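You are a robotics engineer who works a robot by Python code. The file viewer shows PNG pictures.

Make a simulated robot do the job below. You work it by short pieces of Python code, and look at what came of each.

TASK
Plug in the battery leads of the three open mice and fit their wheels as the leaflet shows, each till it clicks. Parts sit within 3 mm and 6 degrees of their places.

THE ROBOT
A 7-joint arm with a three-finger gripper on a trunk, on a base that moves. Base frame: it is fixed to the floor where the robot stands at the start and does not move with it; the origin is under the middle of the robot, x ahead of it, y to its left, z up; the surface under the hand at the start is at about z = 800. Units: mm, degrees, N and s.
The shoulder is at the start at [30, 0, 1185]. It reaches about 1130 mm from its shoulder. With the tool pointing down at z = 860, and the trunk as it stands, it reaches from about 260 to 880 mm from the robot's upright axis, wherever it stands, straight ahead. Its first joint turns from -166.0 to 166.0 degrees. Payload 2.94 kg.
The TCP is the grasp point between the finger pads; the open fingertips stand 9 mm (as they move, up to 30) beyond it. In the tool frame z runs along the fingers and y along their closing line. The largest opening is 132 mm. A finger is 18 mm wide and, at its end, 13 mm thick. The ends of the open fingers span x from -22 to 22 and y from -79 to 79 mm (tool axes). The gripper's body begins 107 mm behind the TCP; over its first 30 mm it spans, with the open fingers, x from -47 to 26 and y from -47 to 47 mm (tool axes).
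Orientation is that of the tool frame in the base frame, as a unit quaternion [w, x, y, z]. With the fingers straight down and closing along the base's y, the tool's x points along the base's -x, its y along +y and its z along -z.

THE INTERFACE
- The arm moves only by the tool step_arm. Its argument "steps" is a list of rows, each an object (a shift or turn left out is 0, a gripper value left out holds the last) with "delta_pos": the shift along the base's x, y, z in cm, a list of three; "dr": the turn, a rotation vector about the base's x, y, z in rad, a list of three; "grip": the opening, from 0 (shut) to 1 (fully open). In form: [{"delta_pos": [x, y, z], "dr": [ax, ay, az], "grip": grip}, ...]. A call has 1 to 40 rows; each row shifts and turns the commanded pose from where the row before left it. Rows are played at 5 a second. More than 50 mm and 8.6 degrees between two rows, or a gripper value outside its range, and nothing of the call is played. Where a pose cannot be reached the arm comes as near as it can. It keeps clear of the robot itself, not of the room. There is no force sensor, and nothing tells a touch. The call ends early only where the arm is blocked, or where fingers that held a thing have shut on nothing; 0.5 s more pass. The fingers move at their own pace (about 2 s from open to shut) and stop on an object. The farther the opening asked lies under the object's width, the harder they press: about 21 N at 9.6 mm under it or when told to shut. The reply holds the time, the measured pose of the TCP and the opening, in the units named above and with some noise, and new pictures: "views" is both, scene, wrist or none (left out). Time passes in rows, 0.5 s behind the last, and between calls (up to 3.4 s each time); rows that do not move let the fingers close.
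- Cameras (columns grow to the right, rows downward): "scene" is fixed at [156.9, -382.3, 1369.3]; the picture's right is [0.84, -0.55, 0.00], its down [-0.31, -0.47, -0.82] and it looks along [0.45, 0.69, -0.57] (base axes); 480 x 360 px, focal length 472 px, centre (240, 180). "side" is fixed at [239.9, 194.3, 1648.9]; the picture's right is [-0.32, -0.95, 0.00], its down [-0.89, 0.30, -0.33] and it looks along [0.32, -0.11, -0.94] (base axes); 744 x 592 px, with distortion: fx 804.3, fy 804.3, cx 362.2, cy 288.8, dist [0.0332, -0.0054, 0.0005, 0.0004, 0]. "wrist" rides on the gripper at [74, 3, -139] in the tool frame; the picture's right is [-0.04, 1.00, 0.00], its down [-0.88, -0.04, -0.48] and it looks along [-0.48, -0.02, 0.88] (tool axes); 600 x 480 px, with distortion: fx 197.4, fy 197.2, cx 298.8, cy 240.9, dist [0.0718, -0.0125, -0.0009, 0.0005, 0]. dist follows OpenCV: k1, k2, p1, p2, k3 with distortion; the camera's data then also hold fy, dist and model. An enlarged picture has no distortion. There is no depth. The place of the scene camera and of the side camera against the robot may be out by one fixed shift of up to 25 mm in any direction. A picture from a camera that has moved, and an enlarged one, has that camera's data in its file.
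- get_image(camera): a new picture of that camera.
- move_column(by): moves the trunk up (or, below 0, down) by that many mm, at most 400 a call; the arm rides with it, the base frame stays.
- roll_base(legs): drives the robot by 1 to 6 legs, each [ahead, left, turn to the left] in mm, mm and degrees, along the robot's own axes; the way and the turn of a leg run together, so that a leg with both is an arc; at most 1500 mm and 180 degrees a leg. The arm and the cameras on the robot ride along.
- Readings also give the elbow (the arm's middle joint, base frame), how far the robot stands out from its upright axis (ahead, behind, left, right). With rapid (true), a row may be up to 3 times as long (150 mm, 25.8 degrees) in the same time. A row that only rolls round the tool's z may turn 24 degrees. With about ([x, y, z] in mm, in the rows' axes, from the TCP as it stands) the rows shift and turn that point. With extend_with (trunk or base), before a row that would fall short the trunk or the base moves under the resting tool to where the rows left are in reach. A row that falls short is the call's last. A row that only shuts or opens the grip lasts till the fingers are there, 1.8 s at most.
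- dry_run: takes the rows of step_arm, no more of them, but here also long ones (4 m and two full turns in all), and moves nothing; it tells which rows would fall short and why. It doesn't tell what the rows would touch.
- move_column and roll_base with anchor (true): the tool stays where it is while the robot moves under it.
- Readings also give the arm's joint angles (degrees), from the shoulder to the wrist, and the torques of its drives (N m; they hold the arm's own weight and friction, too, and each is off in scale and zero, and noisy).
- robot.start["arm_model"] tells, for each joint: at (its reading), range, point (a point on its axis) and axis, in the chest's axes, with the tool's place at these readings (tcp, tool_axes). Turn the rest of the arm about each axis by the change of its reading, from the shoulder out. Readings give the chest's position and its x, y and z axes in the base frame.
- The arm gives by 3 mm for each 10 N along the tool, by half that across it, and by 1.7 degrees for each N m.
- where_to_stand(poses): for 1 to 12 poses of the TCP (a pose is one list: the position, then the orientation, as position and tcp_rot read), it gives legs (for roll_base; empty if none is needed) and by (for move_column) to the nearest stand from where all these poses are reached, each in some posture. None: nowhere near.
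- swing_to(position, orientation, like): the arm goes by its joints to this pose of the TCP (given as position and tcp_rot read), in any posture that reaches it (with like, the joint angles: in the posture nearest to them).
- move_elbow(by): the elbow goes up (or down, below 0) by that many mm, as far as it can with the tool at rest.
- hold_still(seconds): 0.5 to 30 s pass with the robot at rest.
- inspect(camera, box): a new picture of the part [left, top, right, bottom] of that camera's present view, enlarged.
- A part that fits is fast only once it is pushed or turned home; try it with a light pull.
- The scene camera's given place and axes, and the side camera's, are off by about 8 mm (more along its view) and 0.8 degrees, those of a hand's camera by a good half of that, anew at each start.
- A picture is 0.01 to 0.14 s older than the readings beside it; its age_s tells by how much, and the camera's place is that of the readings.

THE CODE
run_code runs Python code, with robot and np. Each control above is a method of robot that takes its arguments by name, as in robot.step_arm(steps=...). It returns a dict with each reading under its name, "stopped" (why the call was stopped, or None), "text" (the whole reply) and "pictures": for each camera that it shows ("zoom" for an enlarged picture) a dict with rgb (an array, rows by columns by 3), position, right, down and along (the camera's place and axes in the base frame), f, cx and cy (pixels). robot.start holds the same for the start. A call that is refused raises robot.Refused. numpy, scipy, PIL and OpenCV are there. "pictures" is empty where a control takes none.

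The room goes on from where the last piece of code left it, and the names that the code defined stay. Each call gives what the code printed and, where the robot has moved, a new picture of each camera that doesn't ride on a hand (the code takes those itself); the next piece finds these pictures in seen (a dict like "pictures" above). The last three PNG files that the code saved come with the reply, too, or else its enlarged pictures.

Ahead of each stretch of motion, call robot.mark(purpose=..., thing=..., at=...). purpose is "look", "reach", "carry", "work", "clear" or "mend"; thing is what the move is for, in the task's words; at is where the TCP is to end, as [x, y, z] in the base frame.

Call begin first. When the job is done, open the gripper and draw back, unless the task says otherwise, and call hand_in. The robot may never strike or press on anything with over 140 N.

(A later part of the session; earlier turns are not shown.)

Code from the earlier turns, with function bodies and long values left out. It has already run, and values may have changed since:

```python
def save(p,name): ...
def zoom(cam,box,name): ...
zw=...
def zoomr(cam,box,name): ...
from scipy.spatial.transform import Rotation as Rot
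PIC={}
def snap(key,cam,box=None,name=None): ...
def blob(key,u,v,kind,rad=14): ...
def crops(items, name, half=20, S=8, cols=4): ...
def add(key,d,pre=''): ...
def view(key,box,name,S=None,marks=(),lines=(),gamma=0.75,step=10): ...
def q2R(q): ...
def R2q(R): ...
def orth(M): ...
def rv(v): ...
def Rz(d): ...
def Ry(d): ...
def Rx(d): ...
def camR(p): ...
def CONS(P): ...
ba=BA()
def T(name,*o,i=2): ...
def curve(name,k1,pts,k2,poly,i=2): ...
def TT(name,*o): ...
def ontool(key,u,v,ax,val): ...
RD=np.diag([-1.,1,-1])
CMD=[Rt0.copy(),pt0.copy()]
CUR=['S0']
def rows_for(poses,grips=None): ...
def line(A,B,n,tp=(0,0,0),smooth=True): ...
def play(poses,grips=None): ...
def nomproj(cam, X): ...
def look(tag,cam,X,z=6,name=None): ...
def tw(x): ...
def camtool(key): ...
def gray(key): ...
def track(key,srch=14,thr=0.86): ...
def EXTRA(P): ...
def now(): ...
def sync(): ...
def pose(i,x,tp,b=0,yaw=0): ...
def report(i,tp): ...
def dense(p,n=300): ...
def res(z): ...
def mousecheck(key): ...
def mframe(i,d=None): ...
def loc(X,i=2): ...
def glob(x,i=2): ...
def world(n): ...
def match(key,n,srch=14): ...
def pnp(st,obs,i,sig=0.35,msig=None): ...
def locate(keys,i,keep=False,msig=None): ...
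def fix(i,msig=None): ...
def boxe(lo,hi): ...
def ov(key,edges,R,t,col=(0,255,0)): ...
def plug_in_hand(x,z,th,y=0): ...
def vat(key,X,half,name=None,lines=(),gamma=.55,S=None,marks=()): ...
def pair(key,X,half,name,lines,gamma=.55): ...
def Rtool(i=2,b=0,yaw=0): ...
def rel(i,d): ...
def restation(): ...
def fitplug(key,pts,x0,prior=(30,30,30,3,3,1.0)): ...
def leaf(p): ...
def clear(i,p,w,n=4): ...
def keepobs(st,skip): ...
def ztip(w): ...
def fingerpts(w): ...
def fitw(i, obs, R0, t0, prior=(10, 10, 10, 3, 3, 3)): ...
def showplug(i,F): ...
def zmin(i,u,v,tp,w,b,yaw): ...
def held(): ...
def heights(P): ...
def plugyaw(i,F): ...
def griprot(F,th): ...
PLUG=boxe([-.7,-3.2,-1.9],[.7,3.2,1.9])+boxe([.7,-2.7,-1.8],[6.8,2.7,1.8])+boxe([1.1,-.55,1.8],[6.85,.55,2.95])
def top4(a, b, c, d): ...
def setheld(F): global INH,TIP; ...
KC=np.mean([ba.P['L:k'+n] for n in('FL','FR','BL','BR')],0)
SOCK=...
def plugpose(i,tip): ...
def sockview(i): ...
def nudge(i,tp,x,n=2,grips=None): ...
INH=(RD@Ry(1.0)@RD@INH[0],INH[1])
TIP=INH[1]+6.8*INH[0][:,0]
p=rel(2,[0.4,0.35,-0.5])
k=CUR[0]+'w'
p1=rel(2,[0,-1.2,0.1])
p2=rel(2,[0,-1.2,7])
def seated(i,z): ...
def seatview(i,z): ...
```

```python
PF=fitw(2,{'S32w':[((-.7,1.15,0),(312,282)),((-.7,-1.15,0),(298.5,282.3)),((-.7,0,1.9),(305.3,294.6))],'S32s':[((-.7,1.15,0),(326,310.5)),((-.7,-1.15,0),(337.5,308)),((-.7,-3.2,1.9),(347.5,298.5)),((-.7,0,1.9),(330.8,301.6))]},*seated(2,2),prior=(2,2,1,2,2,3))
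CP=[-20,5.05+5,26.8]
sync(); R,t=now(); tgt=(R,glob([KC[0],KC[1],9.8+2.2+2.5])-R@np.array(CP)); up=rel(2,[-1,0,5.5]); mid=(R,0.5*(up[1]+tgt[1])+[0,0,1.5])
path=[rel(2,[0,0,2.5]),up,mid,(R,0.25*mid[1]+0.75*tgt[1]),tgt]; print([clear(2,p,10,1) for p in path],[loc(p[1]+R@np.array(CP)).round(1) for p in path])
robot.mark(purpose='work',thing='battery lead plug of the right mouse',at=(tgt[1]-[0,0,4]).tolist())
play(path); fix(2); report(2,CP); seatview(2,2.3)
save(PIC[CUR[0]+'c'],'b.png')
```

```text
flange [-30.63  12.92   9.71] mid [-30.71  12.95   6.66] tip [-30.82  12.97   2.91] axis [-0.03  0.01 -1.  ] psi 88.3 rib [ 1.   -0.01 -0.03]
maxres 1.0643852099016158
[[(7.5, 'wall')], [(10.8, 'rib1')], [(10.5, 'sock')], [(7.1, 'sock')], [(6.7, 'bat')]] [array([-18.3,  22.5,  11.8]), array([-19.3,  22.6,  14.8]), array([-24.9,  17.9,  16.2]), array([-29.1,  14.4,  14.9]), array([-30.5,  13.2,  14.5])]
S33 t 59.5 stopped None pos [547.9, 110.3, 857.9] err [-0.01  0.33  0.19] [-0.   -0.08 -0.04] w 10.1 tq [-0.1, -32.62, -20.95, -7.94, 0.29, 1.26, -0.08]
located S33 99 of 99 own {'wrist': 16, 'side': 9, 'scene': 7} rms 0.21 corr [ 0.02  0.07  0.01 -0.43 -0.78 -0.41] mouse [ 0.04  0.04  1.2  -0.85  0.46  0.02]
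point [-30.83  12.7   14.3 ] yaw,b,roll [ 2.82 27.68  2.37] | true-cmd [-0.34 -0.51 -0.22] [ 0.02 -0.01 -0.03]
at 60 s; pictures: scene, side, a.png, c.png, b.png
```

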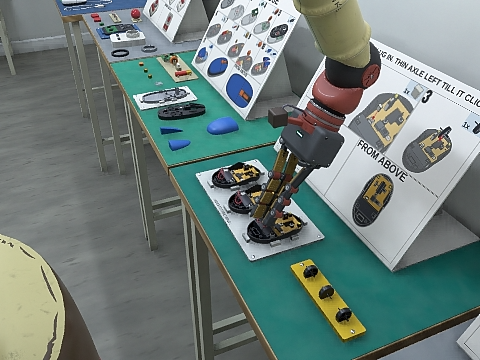

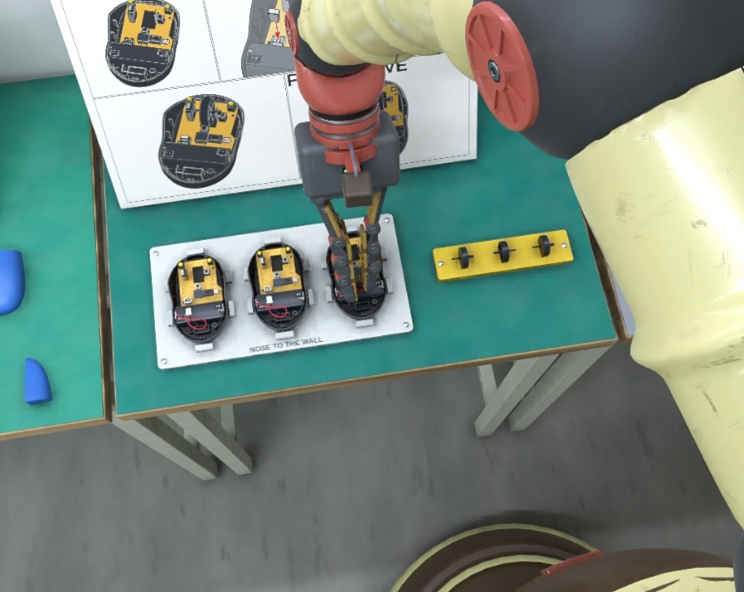

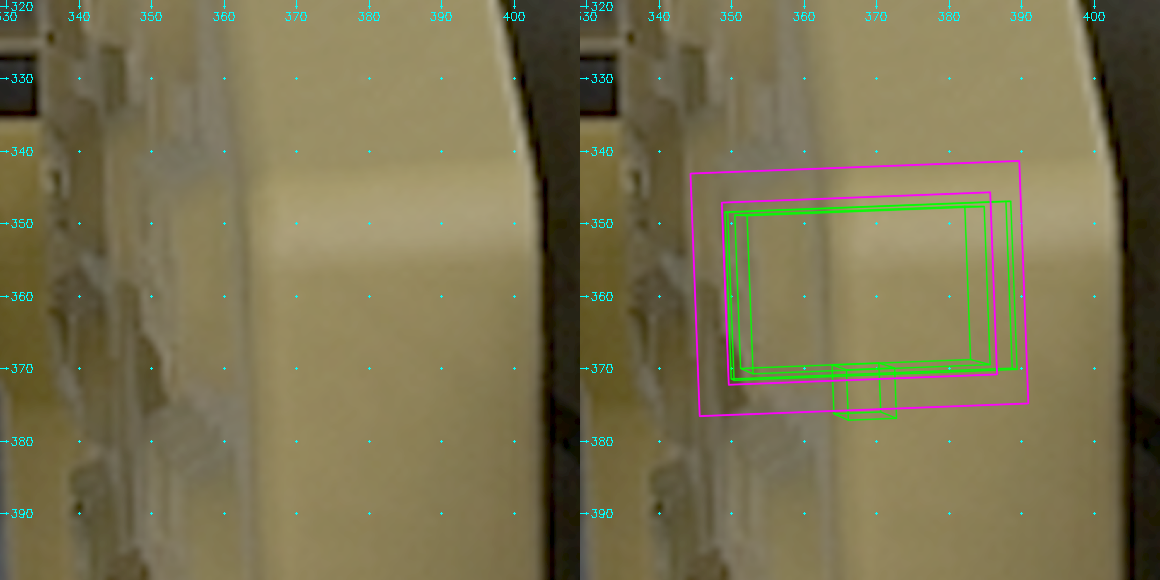

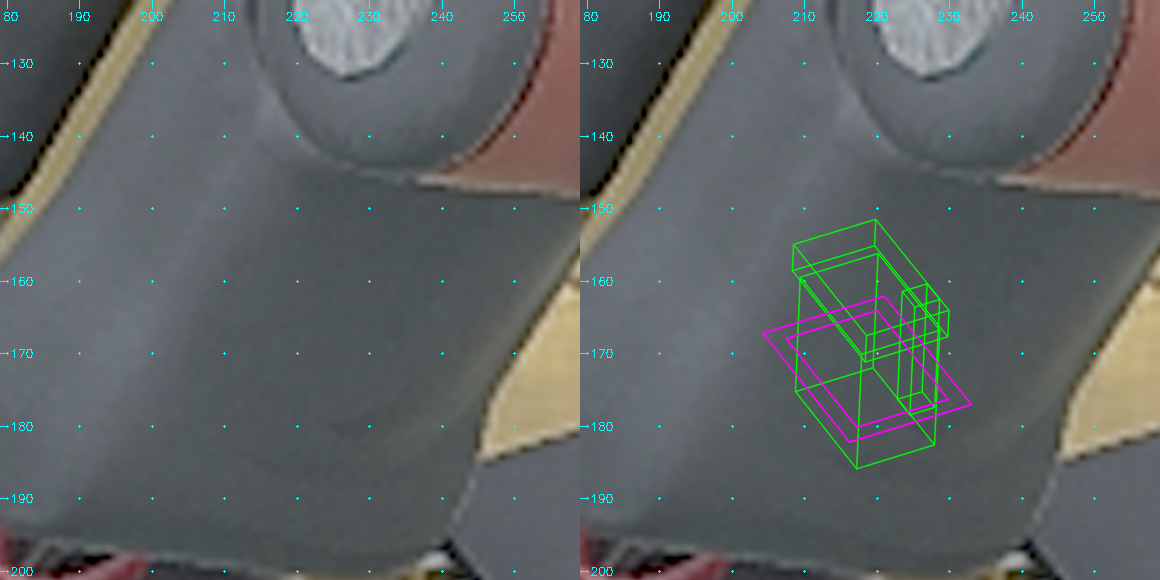

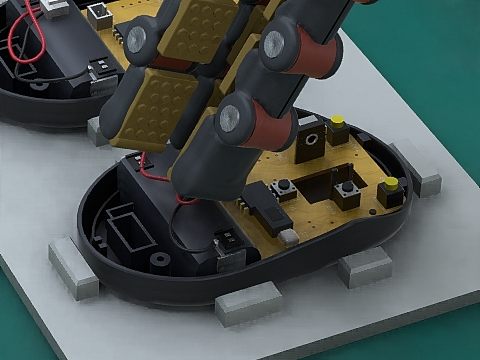

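```python
sync(); p=rel(2,[0.1,0.4,-6.8]); play(line(CMD,p,6)); fix(2); report(2,CP); print(clear(2,now(),10))
save(PIC[CUR[0]+'c'],'b.png'); save(PIC[CUR[0]+'w'],'a.png')
```

```text
S34 t 60.8 stopped None pos [548.2, 109.6, 854.8] err [ 0.56 -0.29  4.11] [-0.1  -0.07  0.13] w 9.6 tq [-0.41, -29.99, -19.25, -7.3, 0.31, 0.18, -0.16]
located S34 99 of 99 own {'wrist': 13, 'side': 9, 'scene': 8} rms 0.21 corr [ 0.13  0.01 -0.1   0.08  0.65 -0.72] mouse [ 0.01  0.07  1.17 -0.83  0.49 -0.04]
point [-30.15  13.53  10.96] yaw,b,roll [ 2.86 27.63  2.41] | true-cmd [0.59 0.48 3.39] [ 0.03 -0.05  0.02]
[(3.1, 'sock'), (3.2, 'bat'), (8.1, 'pcb'), (10.7, 'blockL')]
at 61 s; pictures: scene, side, b.png, a.png
```

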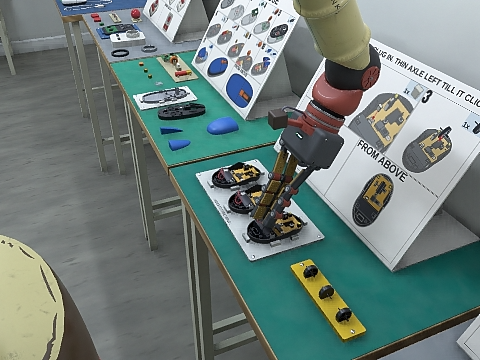

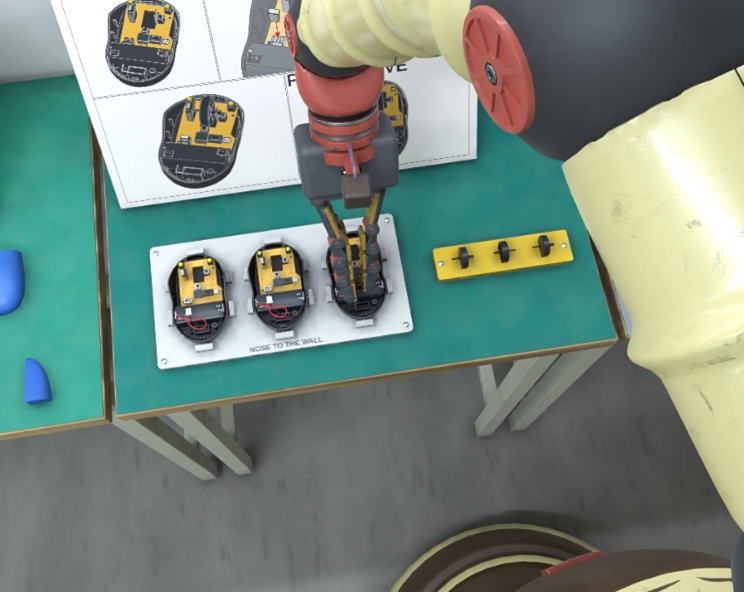

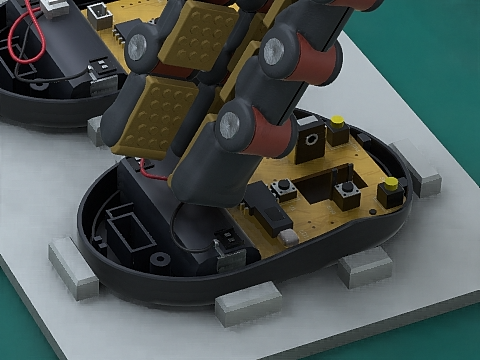

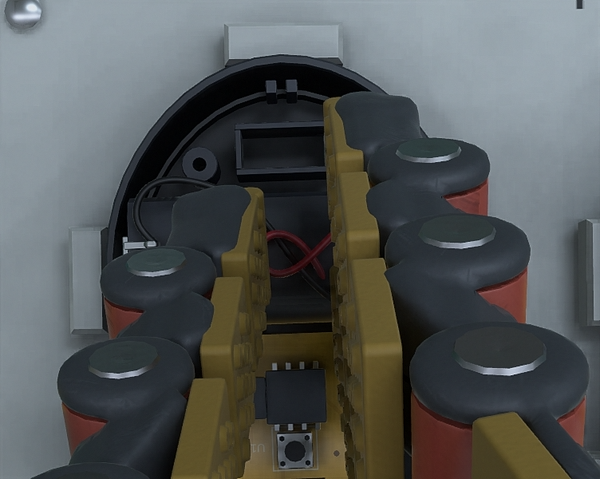

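```python
p=rel(2,[-0.7,-0.2,-3.0]); play(line(CMD,p,3)); fix(2); report(2,CP); print(clear(2,now(),10))
save(PIC[CUR[0]+'w'],'a.png')
```

```text
S35 t 61.5 stopped None pos [548.7, 111.7, 854.6] err [1.79 1.89 6.91] [ 0.01 -0.07  0.1 ] w 9.6 tq [1.64, -25.88, -16.47, -6.64, -0.61, -1.03, 0.02]
located S35 92 of 92 own {'wrist': 15, 'side': 8, 'scene': 5} rms 0.21 corr [ 0.17 -0.07 -0.08 -0.45 -0.31 -1.22] mouse [ 0.03  0.03  1.22 -0.75  0.43 -0.06]
point [-30.36  14.81  10.32] yaw,b,roll [ 2.95 27.56  2.6 ] | true-cmd [1.12 1.89 5.73] [ 0.18 -0.15  0.02]
[(2.5, 'bat'), (2.5, 'sock'), (7.5, 'pcb'), (10.1, 'blockL')]
at 62 s; pictures: scene, side, a.png
```

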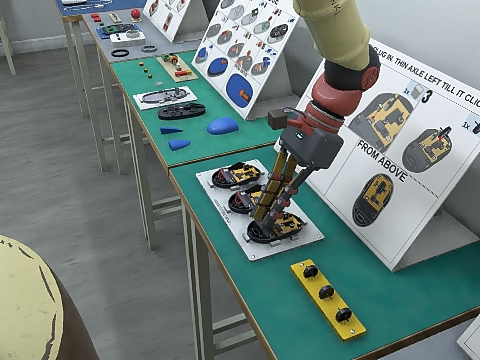

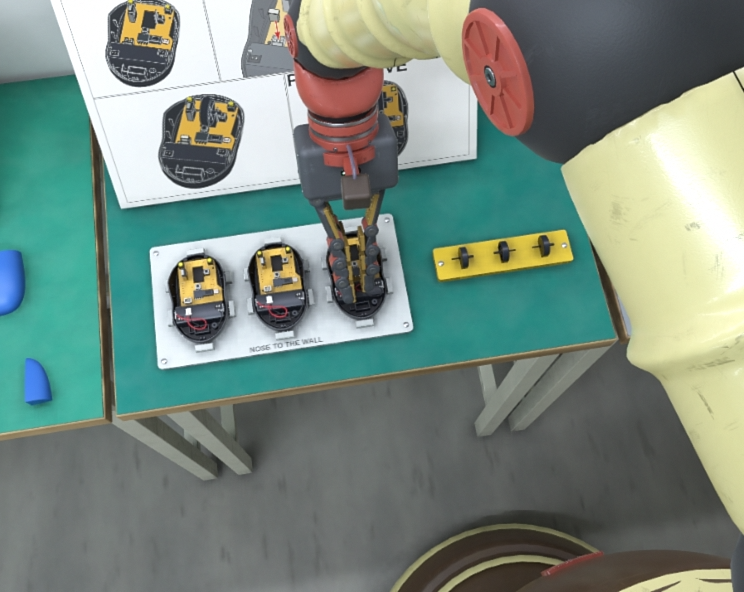

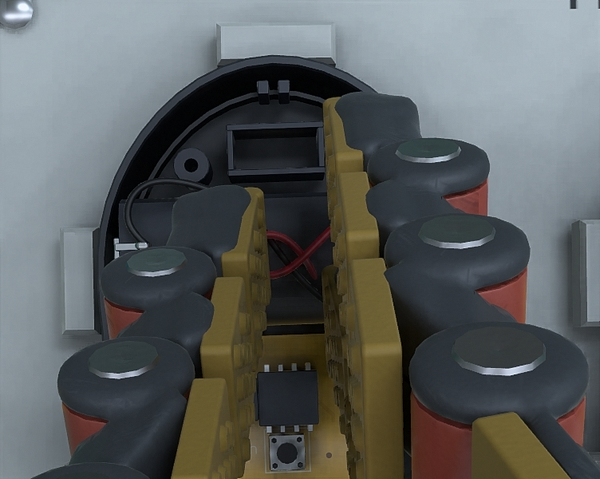

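```python
def bez(pts,n):
    # smooth path through control points (Bezier) with eased timing
    from scipy.special import comb
    P=np.array(pts,float); m=len(P)-1; s=np.linspace(0,1,400)
    C=sum(comb(m,j)*(s**j*(1-s)**(m-j))[:,None]*P[j] for j in range(m+1)); L=np.r_[0,np.cumsum(np.linalg.norm(np.diff(C,axis=0),axis=1))]
    e=(1-np.cos(np.pi*np.arange(1,n+1)/n))/2
    return np.array([np.interp(e*L[-1],L,C[:,j]) for j in range(3)]).T,e
def arc(A,B,n,tp,h0,h1,d0=(0,0,1),d1=(0,0,1),r0=.12,r1=.9):
    tp=np.array(tp,float); a=A[1]+A[0]@tp; b=B[1]+B[0]@tp; u0=a+h0*np.array(d0,float); u1=b+h1*np.array(d1,float)
    X,e=bez([a,u0,u0,u1,u1,b],n); w=Rot.from_matrix(B[0]@A[0].T).as_rotvec(); s=np.clip((e-r0)/(r1-r0),0,1); s=.5*s+.5*s*s*(3-2*s)
    return [(rv(w*k)@A[0],x-rv(w*k)@A[0]@tp) for x,k in zip(X,s)]
TP=[-6.4,0,29.0]
tgt=pose(1,[-49.8,11.6,17],TP,b=-2); path=arc(CMD,tgt,14,TP,32,30,r0=.17)
print([clear(2,p,10,1)[0] for p in path]); print([clear(1,p,11,1)[0] for p in path])
robot.mark(purpose='reach',thing='battery lead plug of the middle mouse',at=pose(1,[-49.8,6,10],TP,b=-2)[1].tolist())
play(path,[None]*4+[13]+[None]*9); 
kc=look('c2','scene',glob([-28,5,8],2),6); ks=look('s2','side',glob([-28,5,8],2),6); kw=look('w5','wrist',glob([-28,5,8],2),6)
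locate([kw,kc,ks],2); fix(1); report(1,TP)
for k,nm in((kw,'a.png'),(ks,'b.png'),(kc,'c.png')): pair(k,seated(2,.8)[1],32,nm,ov(k,PLUG,*seated(2,.8))+ov(k,SOCK,*mframe(2),(255,0,255)),gamma=.8)
```

```text
[(-2.2, 'bat'), (2.7, 'bat'), (10.6, 'bat'), (19.2, 'bat'), (24.5, 'termL'), (26.8, 'termL'), (41.5, 'wall'), (139.0, 'bat'), (139.6, 'bat'), (137.6, 'bat'), (129.5, 'bat'), (121.6, 'bat'), (116.6, 'bat'), (115.0, 'bat')]
[(102.3, 'bat'), (107.2, 'bat'), (115.1, 'bat'), (123.7, 'bat'), (129.8, 'bat'), (133.8, 'bat'), (28.6, 'termR'), (30.4, 'blockR'), (29.1, 'termR'), (28.5, 'bat'), (20.3, 'blockL'), (11.6, 'termL'), (6.7, 'termL'), (5.0, 'termL')]
S36 t 64.7 stopped None pos [543.1, 211.3, 857.9] err [-0.59  1.93  1.61] [0.08 0.38 0.25] w 12.5 tq [0.2, -29.27, -19.86, -7.3, 0.09, -0.15, -0.15]
located S36 42 of 43 own {'wrist': 20, 'side': 5, 'scene': 11} rms 0.29 corr [-0.08  0.01 -0.07 -0.21 -0.49 -1.14] mouse [ 0.04  0.    1.17 -0.85  0.45  0.02]
located S36 143 of 145 own {'wrist': 26, 'side': 5, 'scene': 7} rms 0.26 corr [-0.06  0.03 -0.06 -0.35 -0.41 -0.94] mouse [-0.   -0.02 -0.    0.   -0.   -0.03]
point [-51.18  12.95  17.66] yaw,b,roll [ 0.19 -1.59 -0.05] | true-cmd [-1.38  1.35  0.62] [0.02 0.41 0.19]
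at 65 s; pictures: scene, side, a.png, b.png, c.png
```

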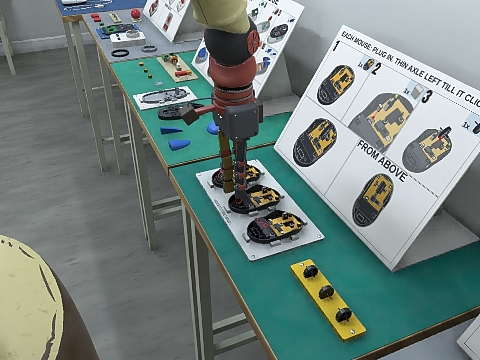

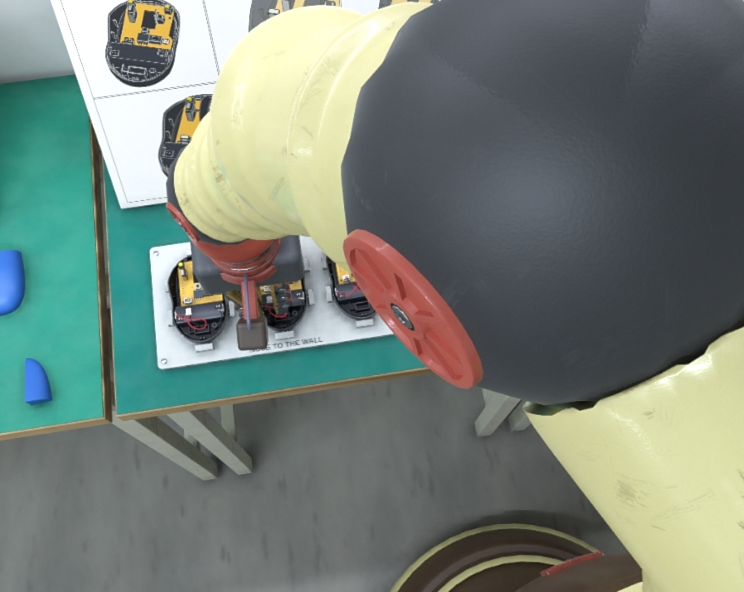

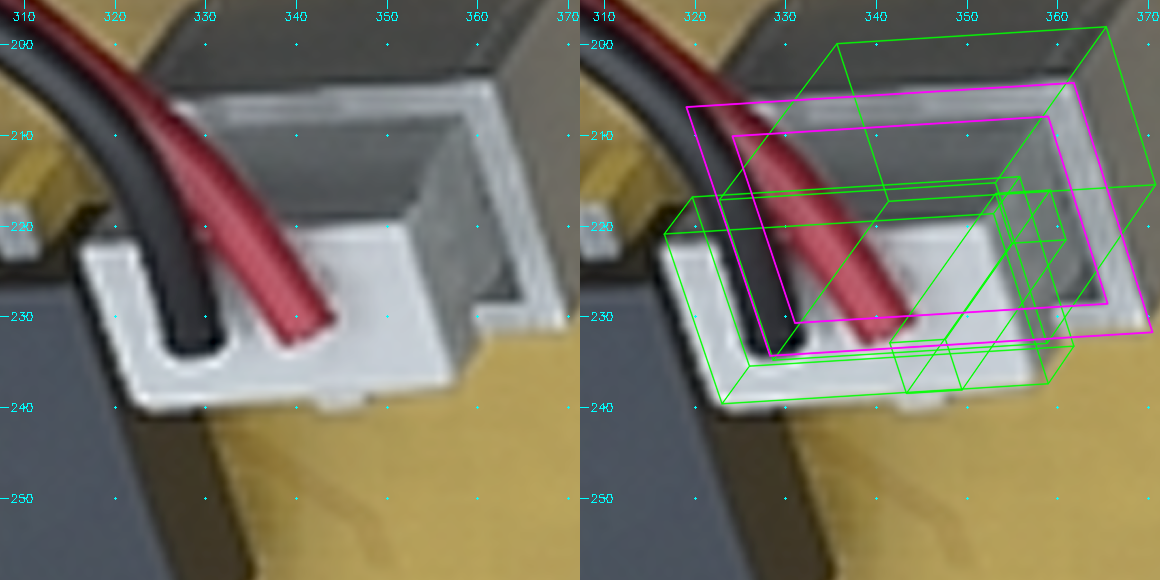

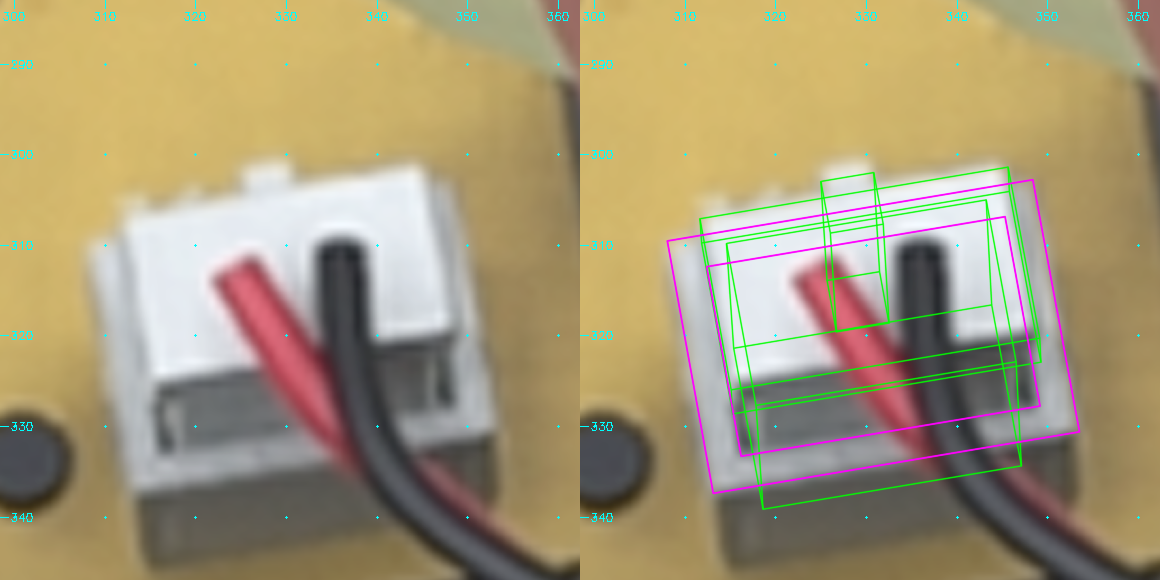

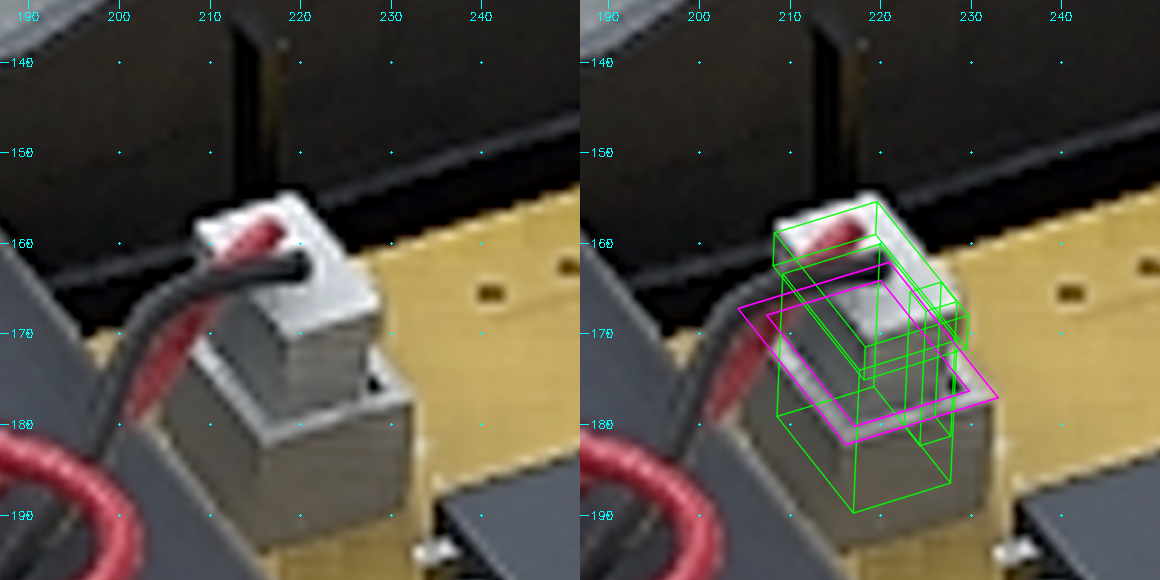

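```python
PF2=fitw(2,{kw:top4((316,221.8),(352,219.5),(357.5,237.8),(322.3,240.3)),ks:top4((348.7,319.3),(315.5,325.1),(312,306.7),(345.2,301.3)),kc:top4((218.5,170.6),(208,157.7),(219,154.3),(229,166.8))},*seated(2,1))
p=snap('Lz','scene',[294,112,344,170]); p['st']=CUR[0]
print(loc(ba.tri([('s0m1',308.5,294.3),('s0m1',308.5,294.3001),('c0m1',219,147)])[0],1))
o,d=ba.ray('s0m1',308.8,294.6); R,t=ba.mouse(1); o=(o-t)@R; d=d@R; print('floor at slot',o+d*((KC[0]+2.81)-o[0])/d[0])
ks=[k for k in PIC if k.startswith('s0')]; print(ks)
PIC['leafF']=dict(zw[2],cam='side',st='S0'); view('leafF',[200,230,360,350],'a.png',step=10,gamma=.9); view('leafF',[260,30,600,270],'b.png',step=20,gamma=.9)
pair('S36w',glob([-47,12.2,12],1),70,'c.png',ov('S36w',PLUG,mframe(1)[0],glob([-49.72,12.22,11.7],1)))
```

```text
flange [-30.54  13.23   8.  ] mid [-30.58  13.29   4.95] tip [-30.63  13.35   1.2 ] axis [-0.01  0.02 -1.  ] psi 88.7 rib [ 1.    0.01 -0.01]
maxres 0.5392727981008534
[-29.02  13.16   4.8 ]
floor at slot [-27.66  13.45   0.35]
['s0m0', 's0m1', 's0m2', 's0w', 's0', 's0t']
at 65 s; pictures: a.png, b.png, c.png
```

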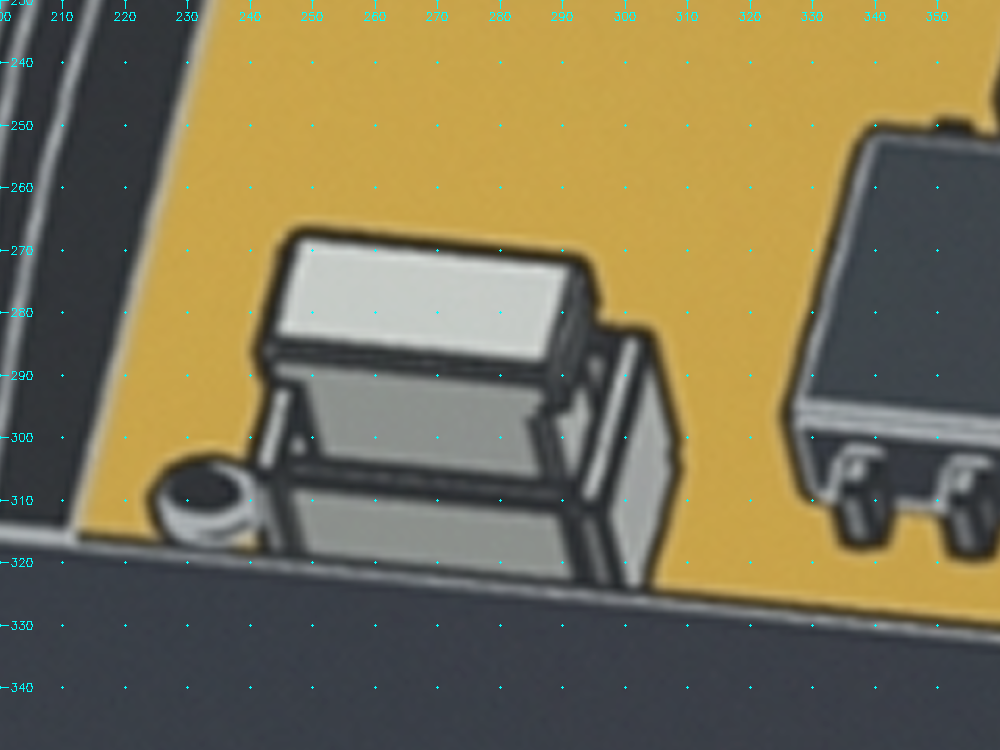

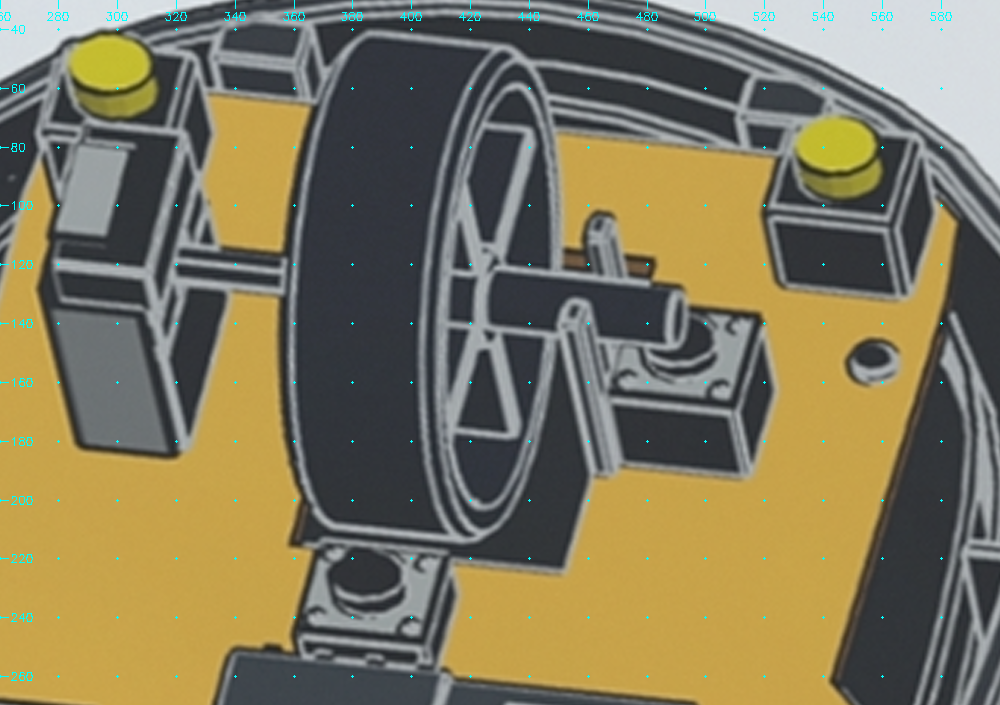

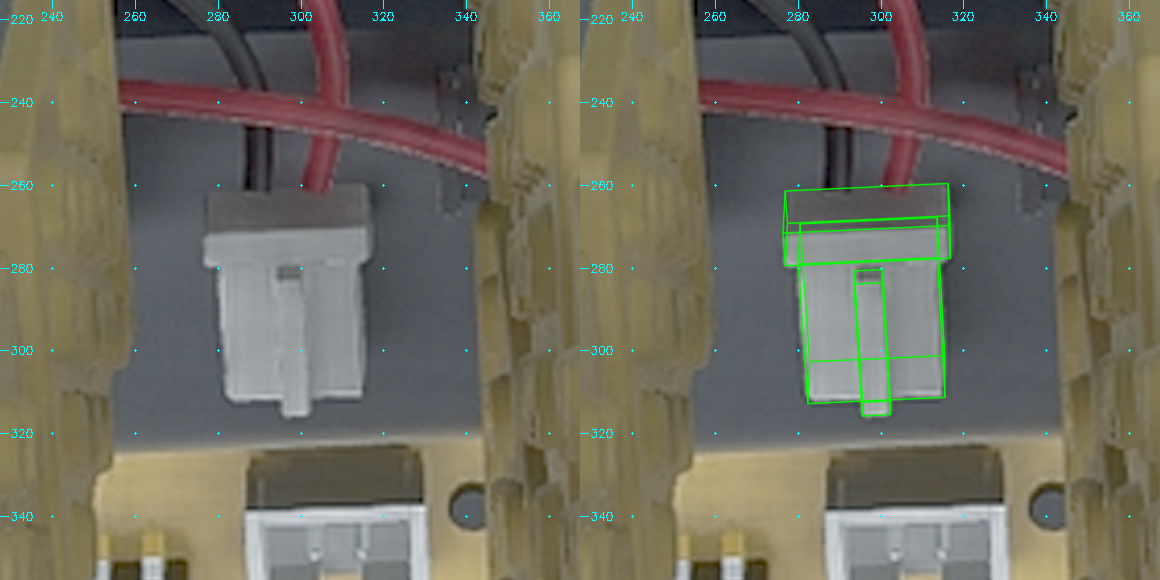

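```python
lf=dict(yL=(297.5,52),yR=(544.5,80),d1=(556.5,152.5),d2=(232,310.5),sc=(384.5,225),s3=(491,145),cBR=(452,224.5),cBL=(359.5,215),cFR=(482.5,118),fF=(464.5,107),fB=(456,136.5),eBRb=(322,184),eFRb=(337.5,129),kFR=(303,283),kBR=(295.5,311),kBL=(241.5,306),notch=(542.5,262),ePFR=(304,80.5),ePBR=(297.5,112),eBR=(312,124),eFR=(322,76),post=(421,480))
X=np.array([ba.P['L:'+n] for n in lf]); U=np.array(list(lf.values()))
A=[];b=[]
for x,u in zip(X,U):
    A.append([*x,1,0,0,0,0,*(-u[0]*x)]);A.append([0,0,0,0,*x,1,*(-u[1]*x)]);b+=list(u)
M=np.r_[np.linalg.lstsq(np.array(A),np.array(b),rcond=None)[0],1].reshape(3,4)
lp=lambda X:(lambda h:h[...,:2]/h[...,2:])(np.asarray(X,float)@M[:,:3].T+M[:,3])
print(np.abs(lp(X)-U).max(1))
top=np.array([(247.5,267.3),(292.5,271.3),(288.3,289),(243,285)]).mean(0)
print([(z,lp([KC[0],KC[1],z])-top) for z in(7.5,8,8.5,9)])
print([(v,lp([0,v,8.45])-[490,138.5]) for v in(-9.5,-10,-10.5,-11)])
# socket floor
for k,p,i in(('s0m2',(301,296.6),2),):
    o,d=ba.ray(k,*p); R,t=ba.mouse(i); o=(o-t)@R; d=d@R; print('floor at slot',o+d*((KC[0]+2.81)-o[0])/d[0])
    o,d=ba.ray(k,312,297.8); o=(o-t)@R; d=d@R; print('floor at inner wall',o+d*((KC[0]+2.11)-o[0])/d[0])
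th=np.linspace(0,2*np.pi,60); ls=[]
for v in(-2.0,4.4):
    c=lp(np.c_[11.8*np.cos(th),np.full(60,v),8.45+11.8*np.sin(th)]); ls+=[(c[j],c[j+1]) for j in range(59)]
view('leafF',[260,30,600,270],'b.png',step=20,gamma=.9,lines=ls);
```

```text
[0.41 0.93 0.62 1.   3.1  1.98 1.2  1.08 1.62 1.56 0.79 1.19 1.9  1.39 1.16 2.36 1.87 2.58 0.65 1.91 0.78 0.99]
[(7.5, array([1.31, 5.48])), (8, array([0.78, 3.33])), (8.5, array([0.26, 1.18])), (9, array([-0.27, -0.97]))]
[(-9.5, array([-5.36, -1.72])), (-10, array([-1.55, -1.31])), (-10.5, array([ 2.26, -0.9 ])), (-11, array([ 6.07, -0.49]))]
floor at slot [-27.66  13.14   0.46]
floor at inner wall [-28.36  11.16   0.83]
at 65 s; pictures: b.png
```

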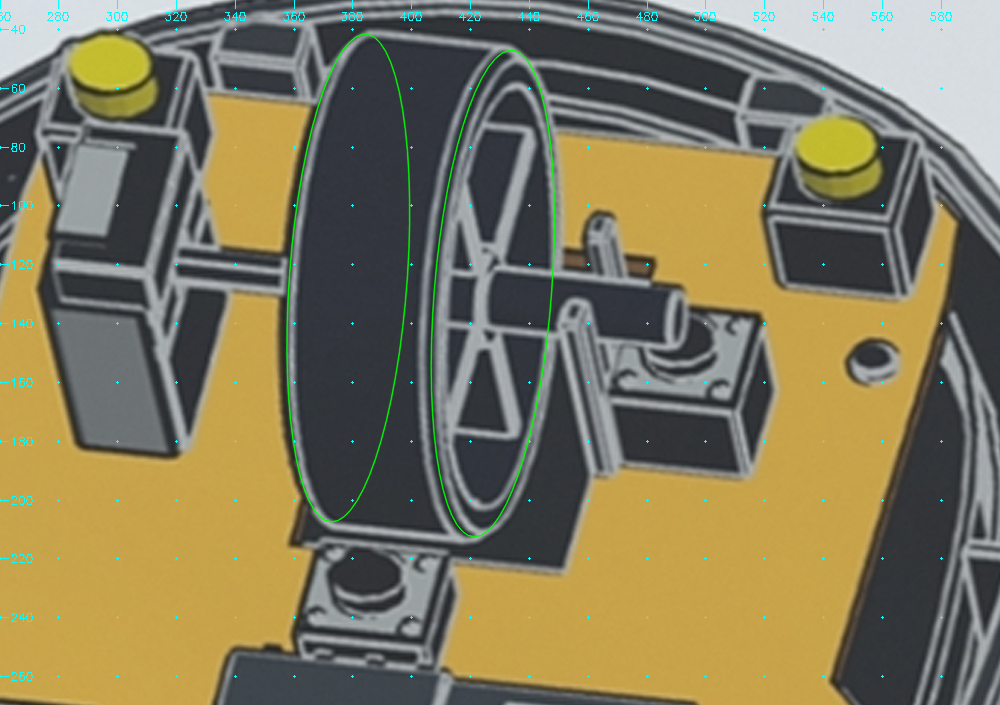

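```python
sync(); R,t=now(); R=Rtool(1,-2)
path=[(R,glob(x,1)-R@np.array(TP)) for x in[(-50.6,12.2,16),(-50,11.2,13.6),(-49.9,9.0,12.4),(-49.9,6.6,11.6),(-49.9,5.8,10.7)]]
print([clear(1,p,12.5,2) for p in path])
play(path); fix(1); report(1,TP)
k=CUR[0]+'w'; pair(k,tw([-8,0,28]),60,'a.png',ov(k,PLUG,*plug_in_hand(-6.4,28,2,3.0)))
view(CUR[0]+'c',[40,90,260,270],'b.png',step=20,gamma=.55);
```

```text
[[(3.6, 'termL'), (4.7, 'blockL')], [(1.5, 'termL'), (2.3, 'blockL')], [(1.1, 'blockL'), (1.4, 'termL')], [(0.3, 'blockL'), (1.2, 'bat')], [(-0.6, 'blockL'), (0.3, 'bat')]]
S37 t 66.0 stopped None pos [543.6, 203.5, 853.0] err [ 0.97 -0.17  3.05] [ 0.27 -0.21 -0.2 ] w 13.2 tq [1.33, -26.17, -17.53, -5.56, -0.12, 0.19, -0.01]
located S37 139 of 140 own {'wrist': 24, 'side': 1, 'scene': 9} rms 0.36 corr [-0.1  -0.06 -0.13  0.08 -1.34 -1.85] mouse [-0.01 -0.05  0.57  0.53 -0.89 -0.01]
point [-48.97   5.64  11.92] yaw,b,roll [-0.34 -2.23  0.21] | true-cmd [ 1.4  -1.24  1.23] [ 0.17 -0.27 -0.33]
at 67 s; pictures: scene, side, a.png, b.png
```

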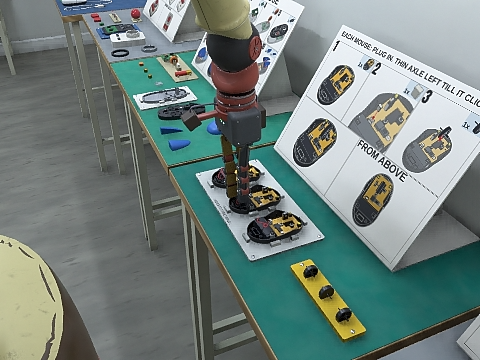

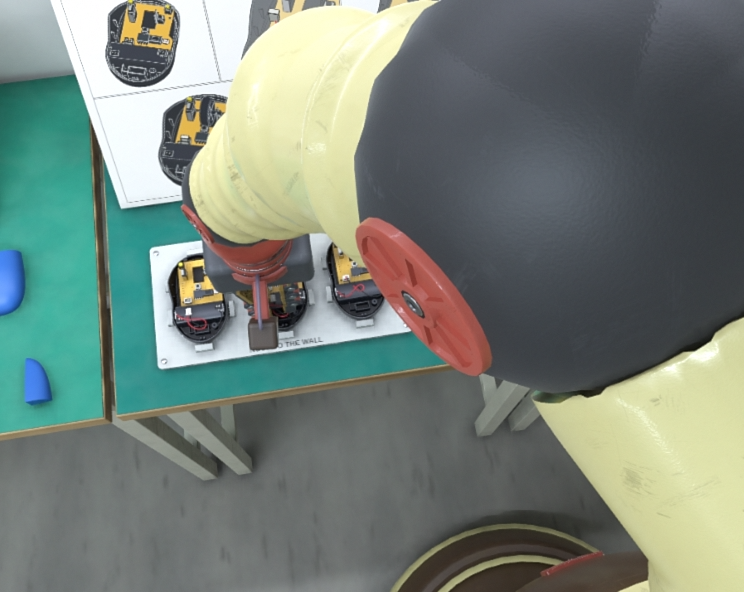

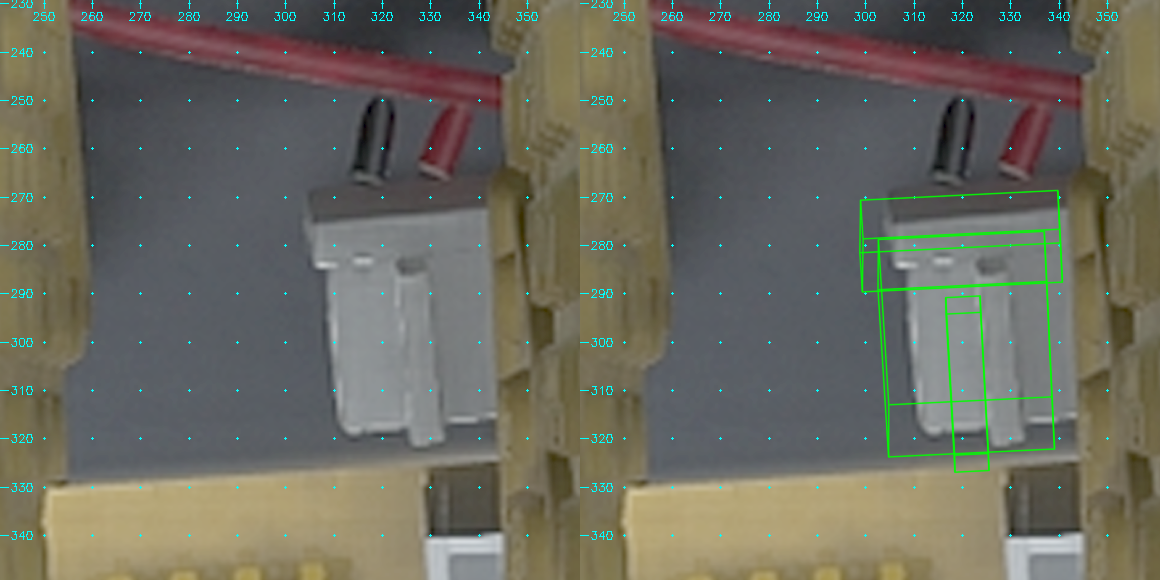

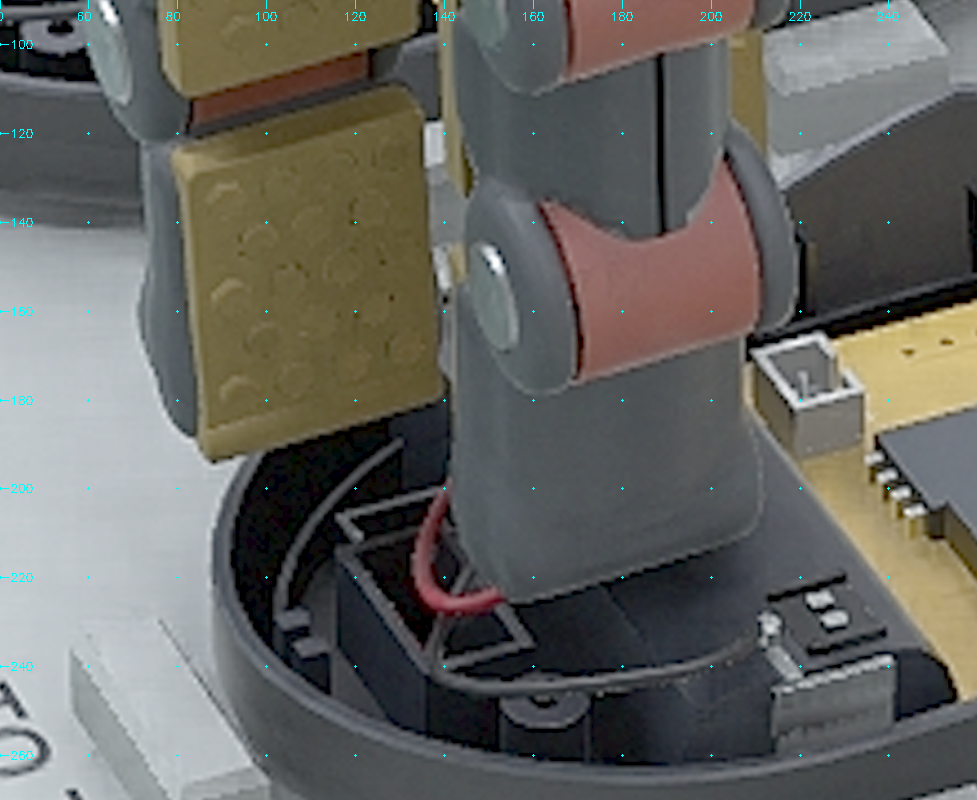

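```python
p0=rel(1,[0,0.5,1.6]); p1=rel(1,[-0.6,2.2,1.4]); p2=rel(1,[-0.6,2.3,-0.3])
play([p0,p1,p2]); fix(1); report(1,TP)
k=CUR[0]+'w'; pair(k,tw([-8,0,28]),60,'a.png',ov(k,PLUG,mframe(1)[0],glob([-49.7,9.5,11.7],1)))
view(CUR[0]+'c',[40,90,260,270],'b.png',step=20,gamma=.55);
```

```text
S38 t 67.6 stopped None pos [543.5, 204.3, 849.6] err [ 1.08 -1.73 -0.05] [ 0.17 -0.08 -0.32] w 12.5 tq [-0.35, -27.64, -18.5, -5.86, 0.15, -0.1, -0.08]
located S38 135 of 137 own {'wrist': 24, 'side': 3, 'scene': 8} rms 0.3 corr [-0.06 -0.15 -0.05 -0.72  0.73  0.75] mouse [-0.33 -0.11  0.31 -0.29  0.4   0.11]
point [-49.51   6.84  11.06] yaw,b,roll [-0.38 -2.22  0.14] | true-cmd [ 0.64 -0.91  0.73] [ 0.1  -0.24 -0.37]
at 68 s; pictures: scene, side, a.png, b.png
```

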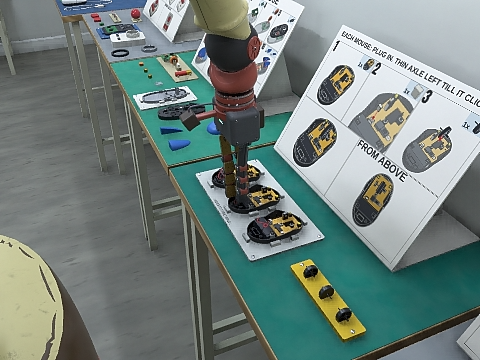

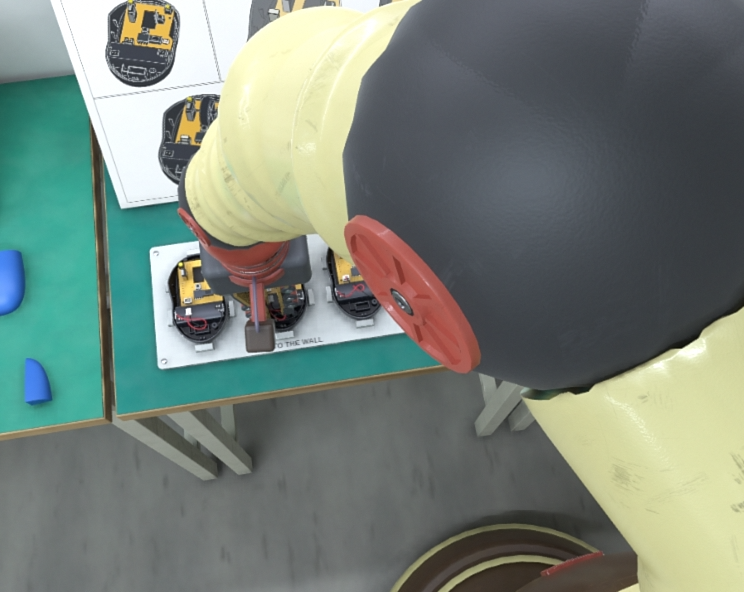

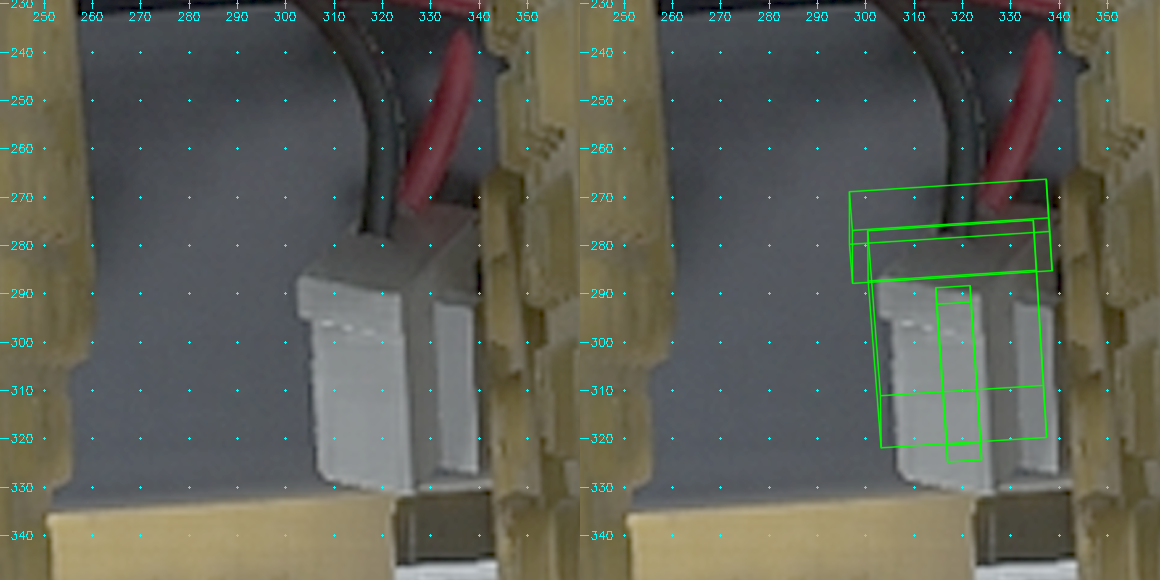

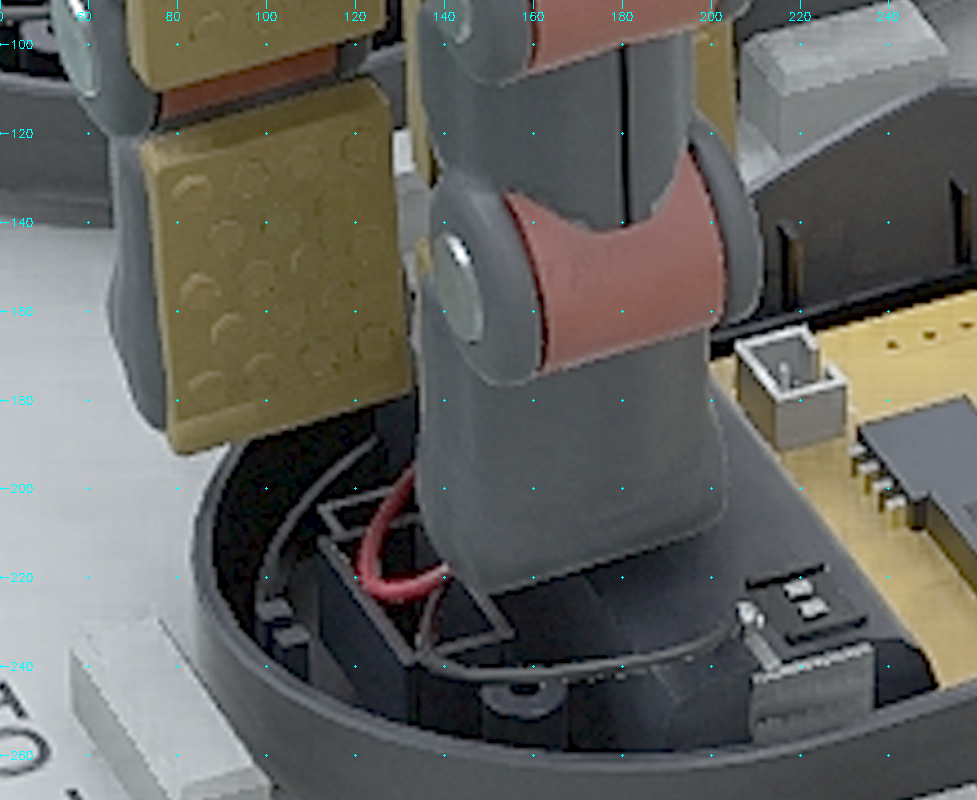

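```python
PF=fitw(1,{'S38w':[((-.7,-3.2,-1.9),(302.3,286.5)),((-.7,-3.2,1.9),(324,290.3)),((6.8,-2.7,-1.8),(307,328.5)),((6.8,-2.7,1.8),(326.5,332)),((1.1,-.55,2.95),(339,293)),((6.85,-.55,2.95),(340.3,327.5))]},mframe(1)[0]@Rx(-65),glob([-48.8,10,13.2],1),prior=(20,3,5,3,3,.3))
MID=loc(PF[1]+3.05*PF[0][:,0],1)
sync(); tgt=pose(1,[MID[0]+.3,MID[1],16],TP,b=-7); path=arc(CMD,tgt,5,TP,5,1,r0=.3,r1=1)
robot.mark(purpose='mend',thing='battery lead plug of the middle mouse',at=(tgt[1]-[0,0,4.5]).tolist())
play(path); fix(1); report(1,TP)
k=CUR[0]+'w'; pair(k,PF[1]+3*PF[0][:,0],60,'a.png',ov(k,PLUG,*PF))
```

```text
flange [-49.26  10.24  13.23] mid [-46.21  10.21  13.29] tip [-42.46  10.18  13.37] axis [ 1.   -0.01  0.02] psi -1.2 rib [-0.    0.89  0.45]
maxres 1.2829161441551378
S39 t 69.4 stopped None pos [546.1, 208.3, 854.0] err [ 1.57  0.13 -0.55] [-0.39 -0.1   0.36] w 12.7 tq [0.2, -27.93, -19.85, -6.73, 0.05, 0.0, -0.09]
located S39 135 of 135 own {'wrist': 21, 'side': 4, 'scene': 7} rms 0.28 corr [ 0.01  0.02  0.06 -1.61  0.34 -1.06] mouse [-0.02 -0.02 -0.44 -0.42  0.83 -0.06]
point [-46.    10.02  14.49] yaw,b,roll [ 0.78 -7.13 -0.36] | true-cmd [-0.06  0.36 -1.59] [-0.37 -0.08  0.42]
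at 69 s; pictures: scene, side, a.png
```

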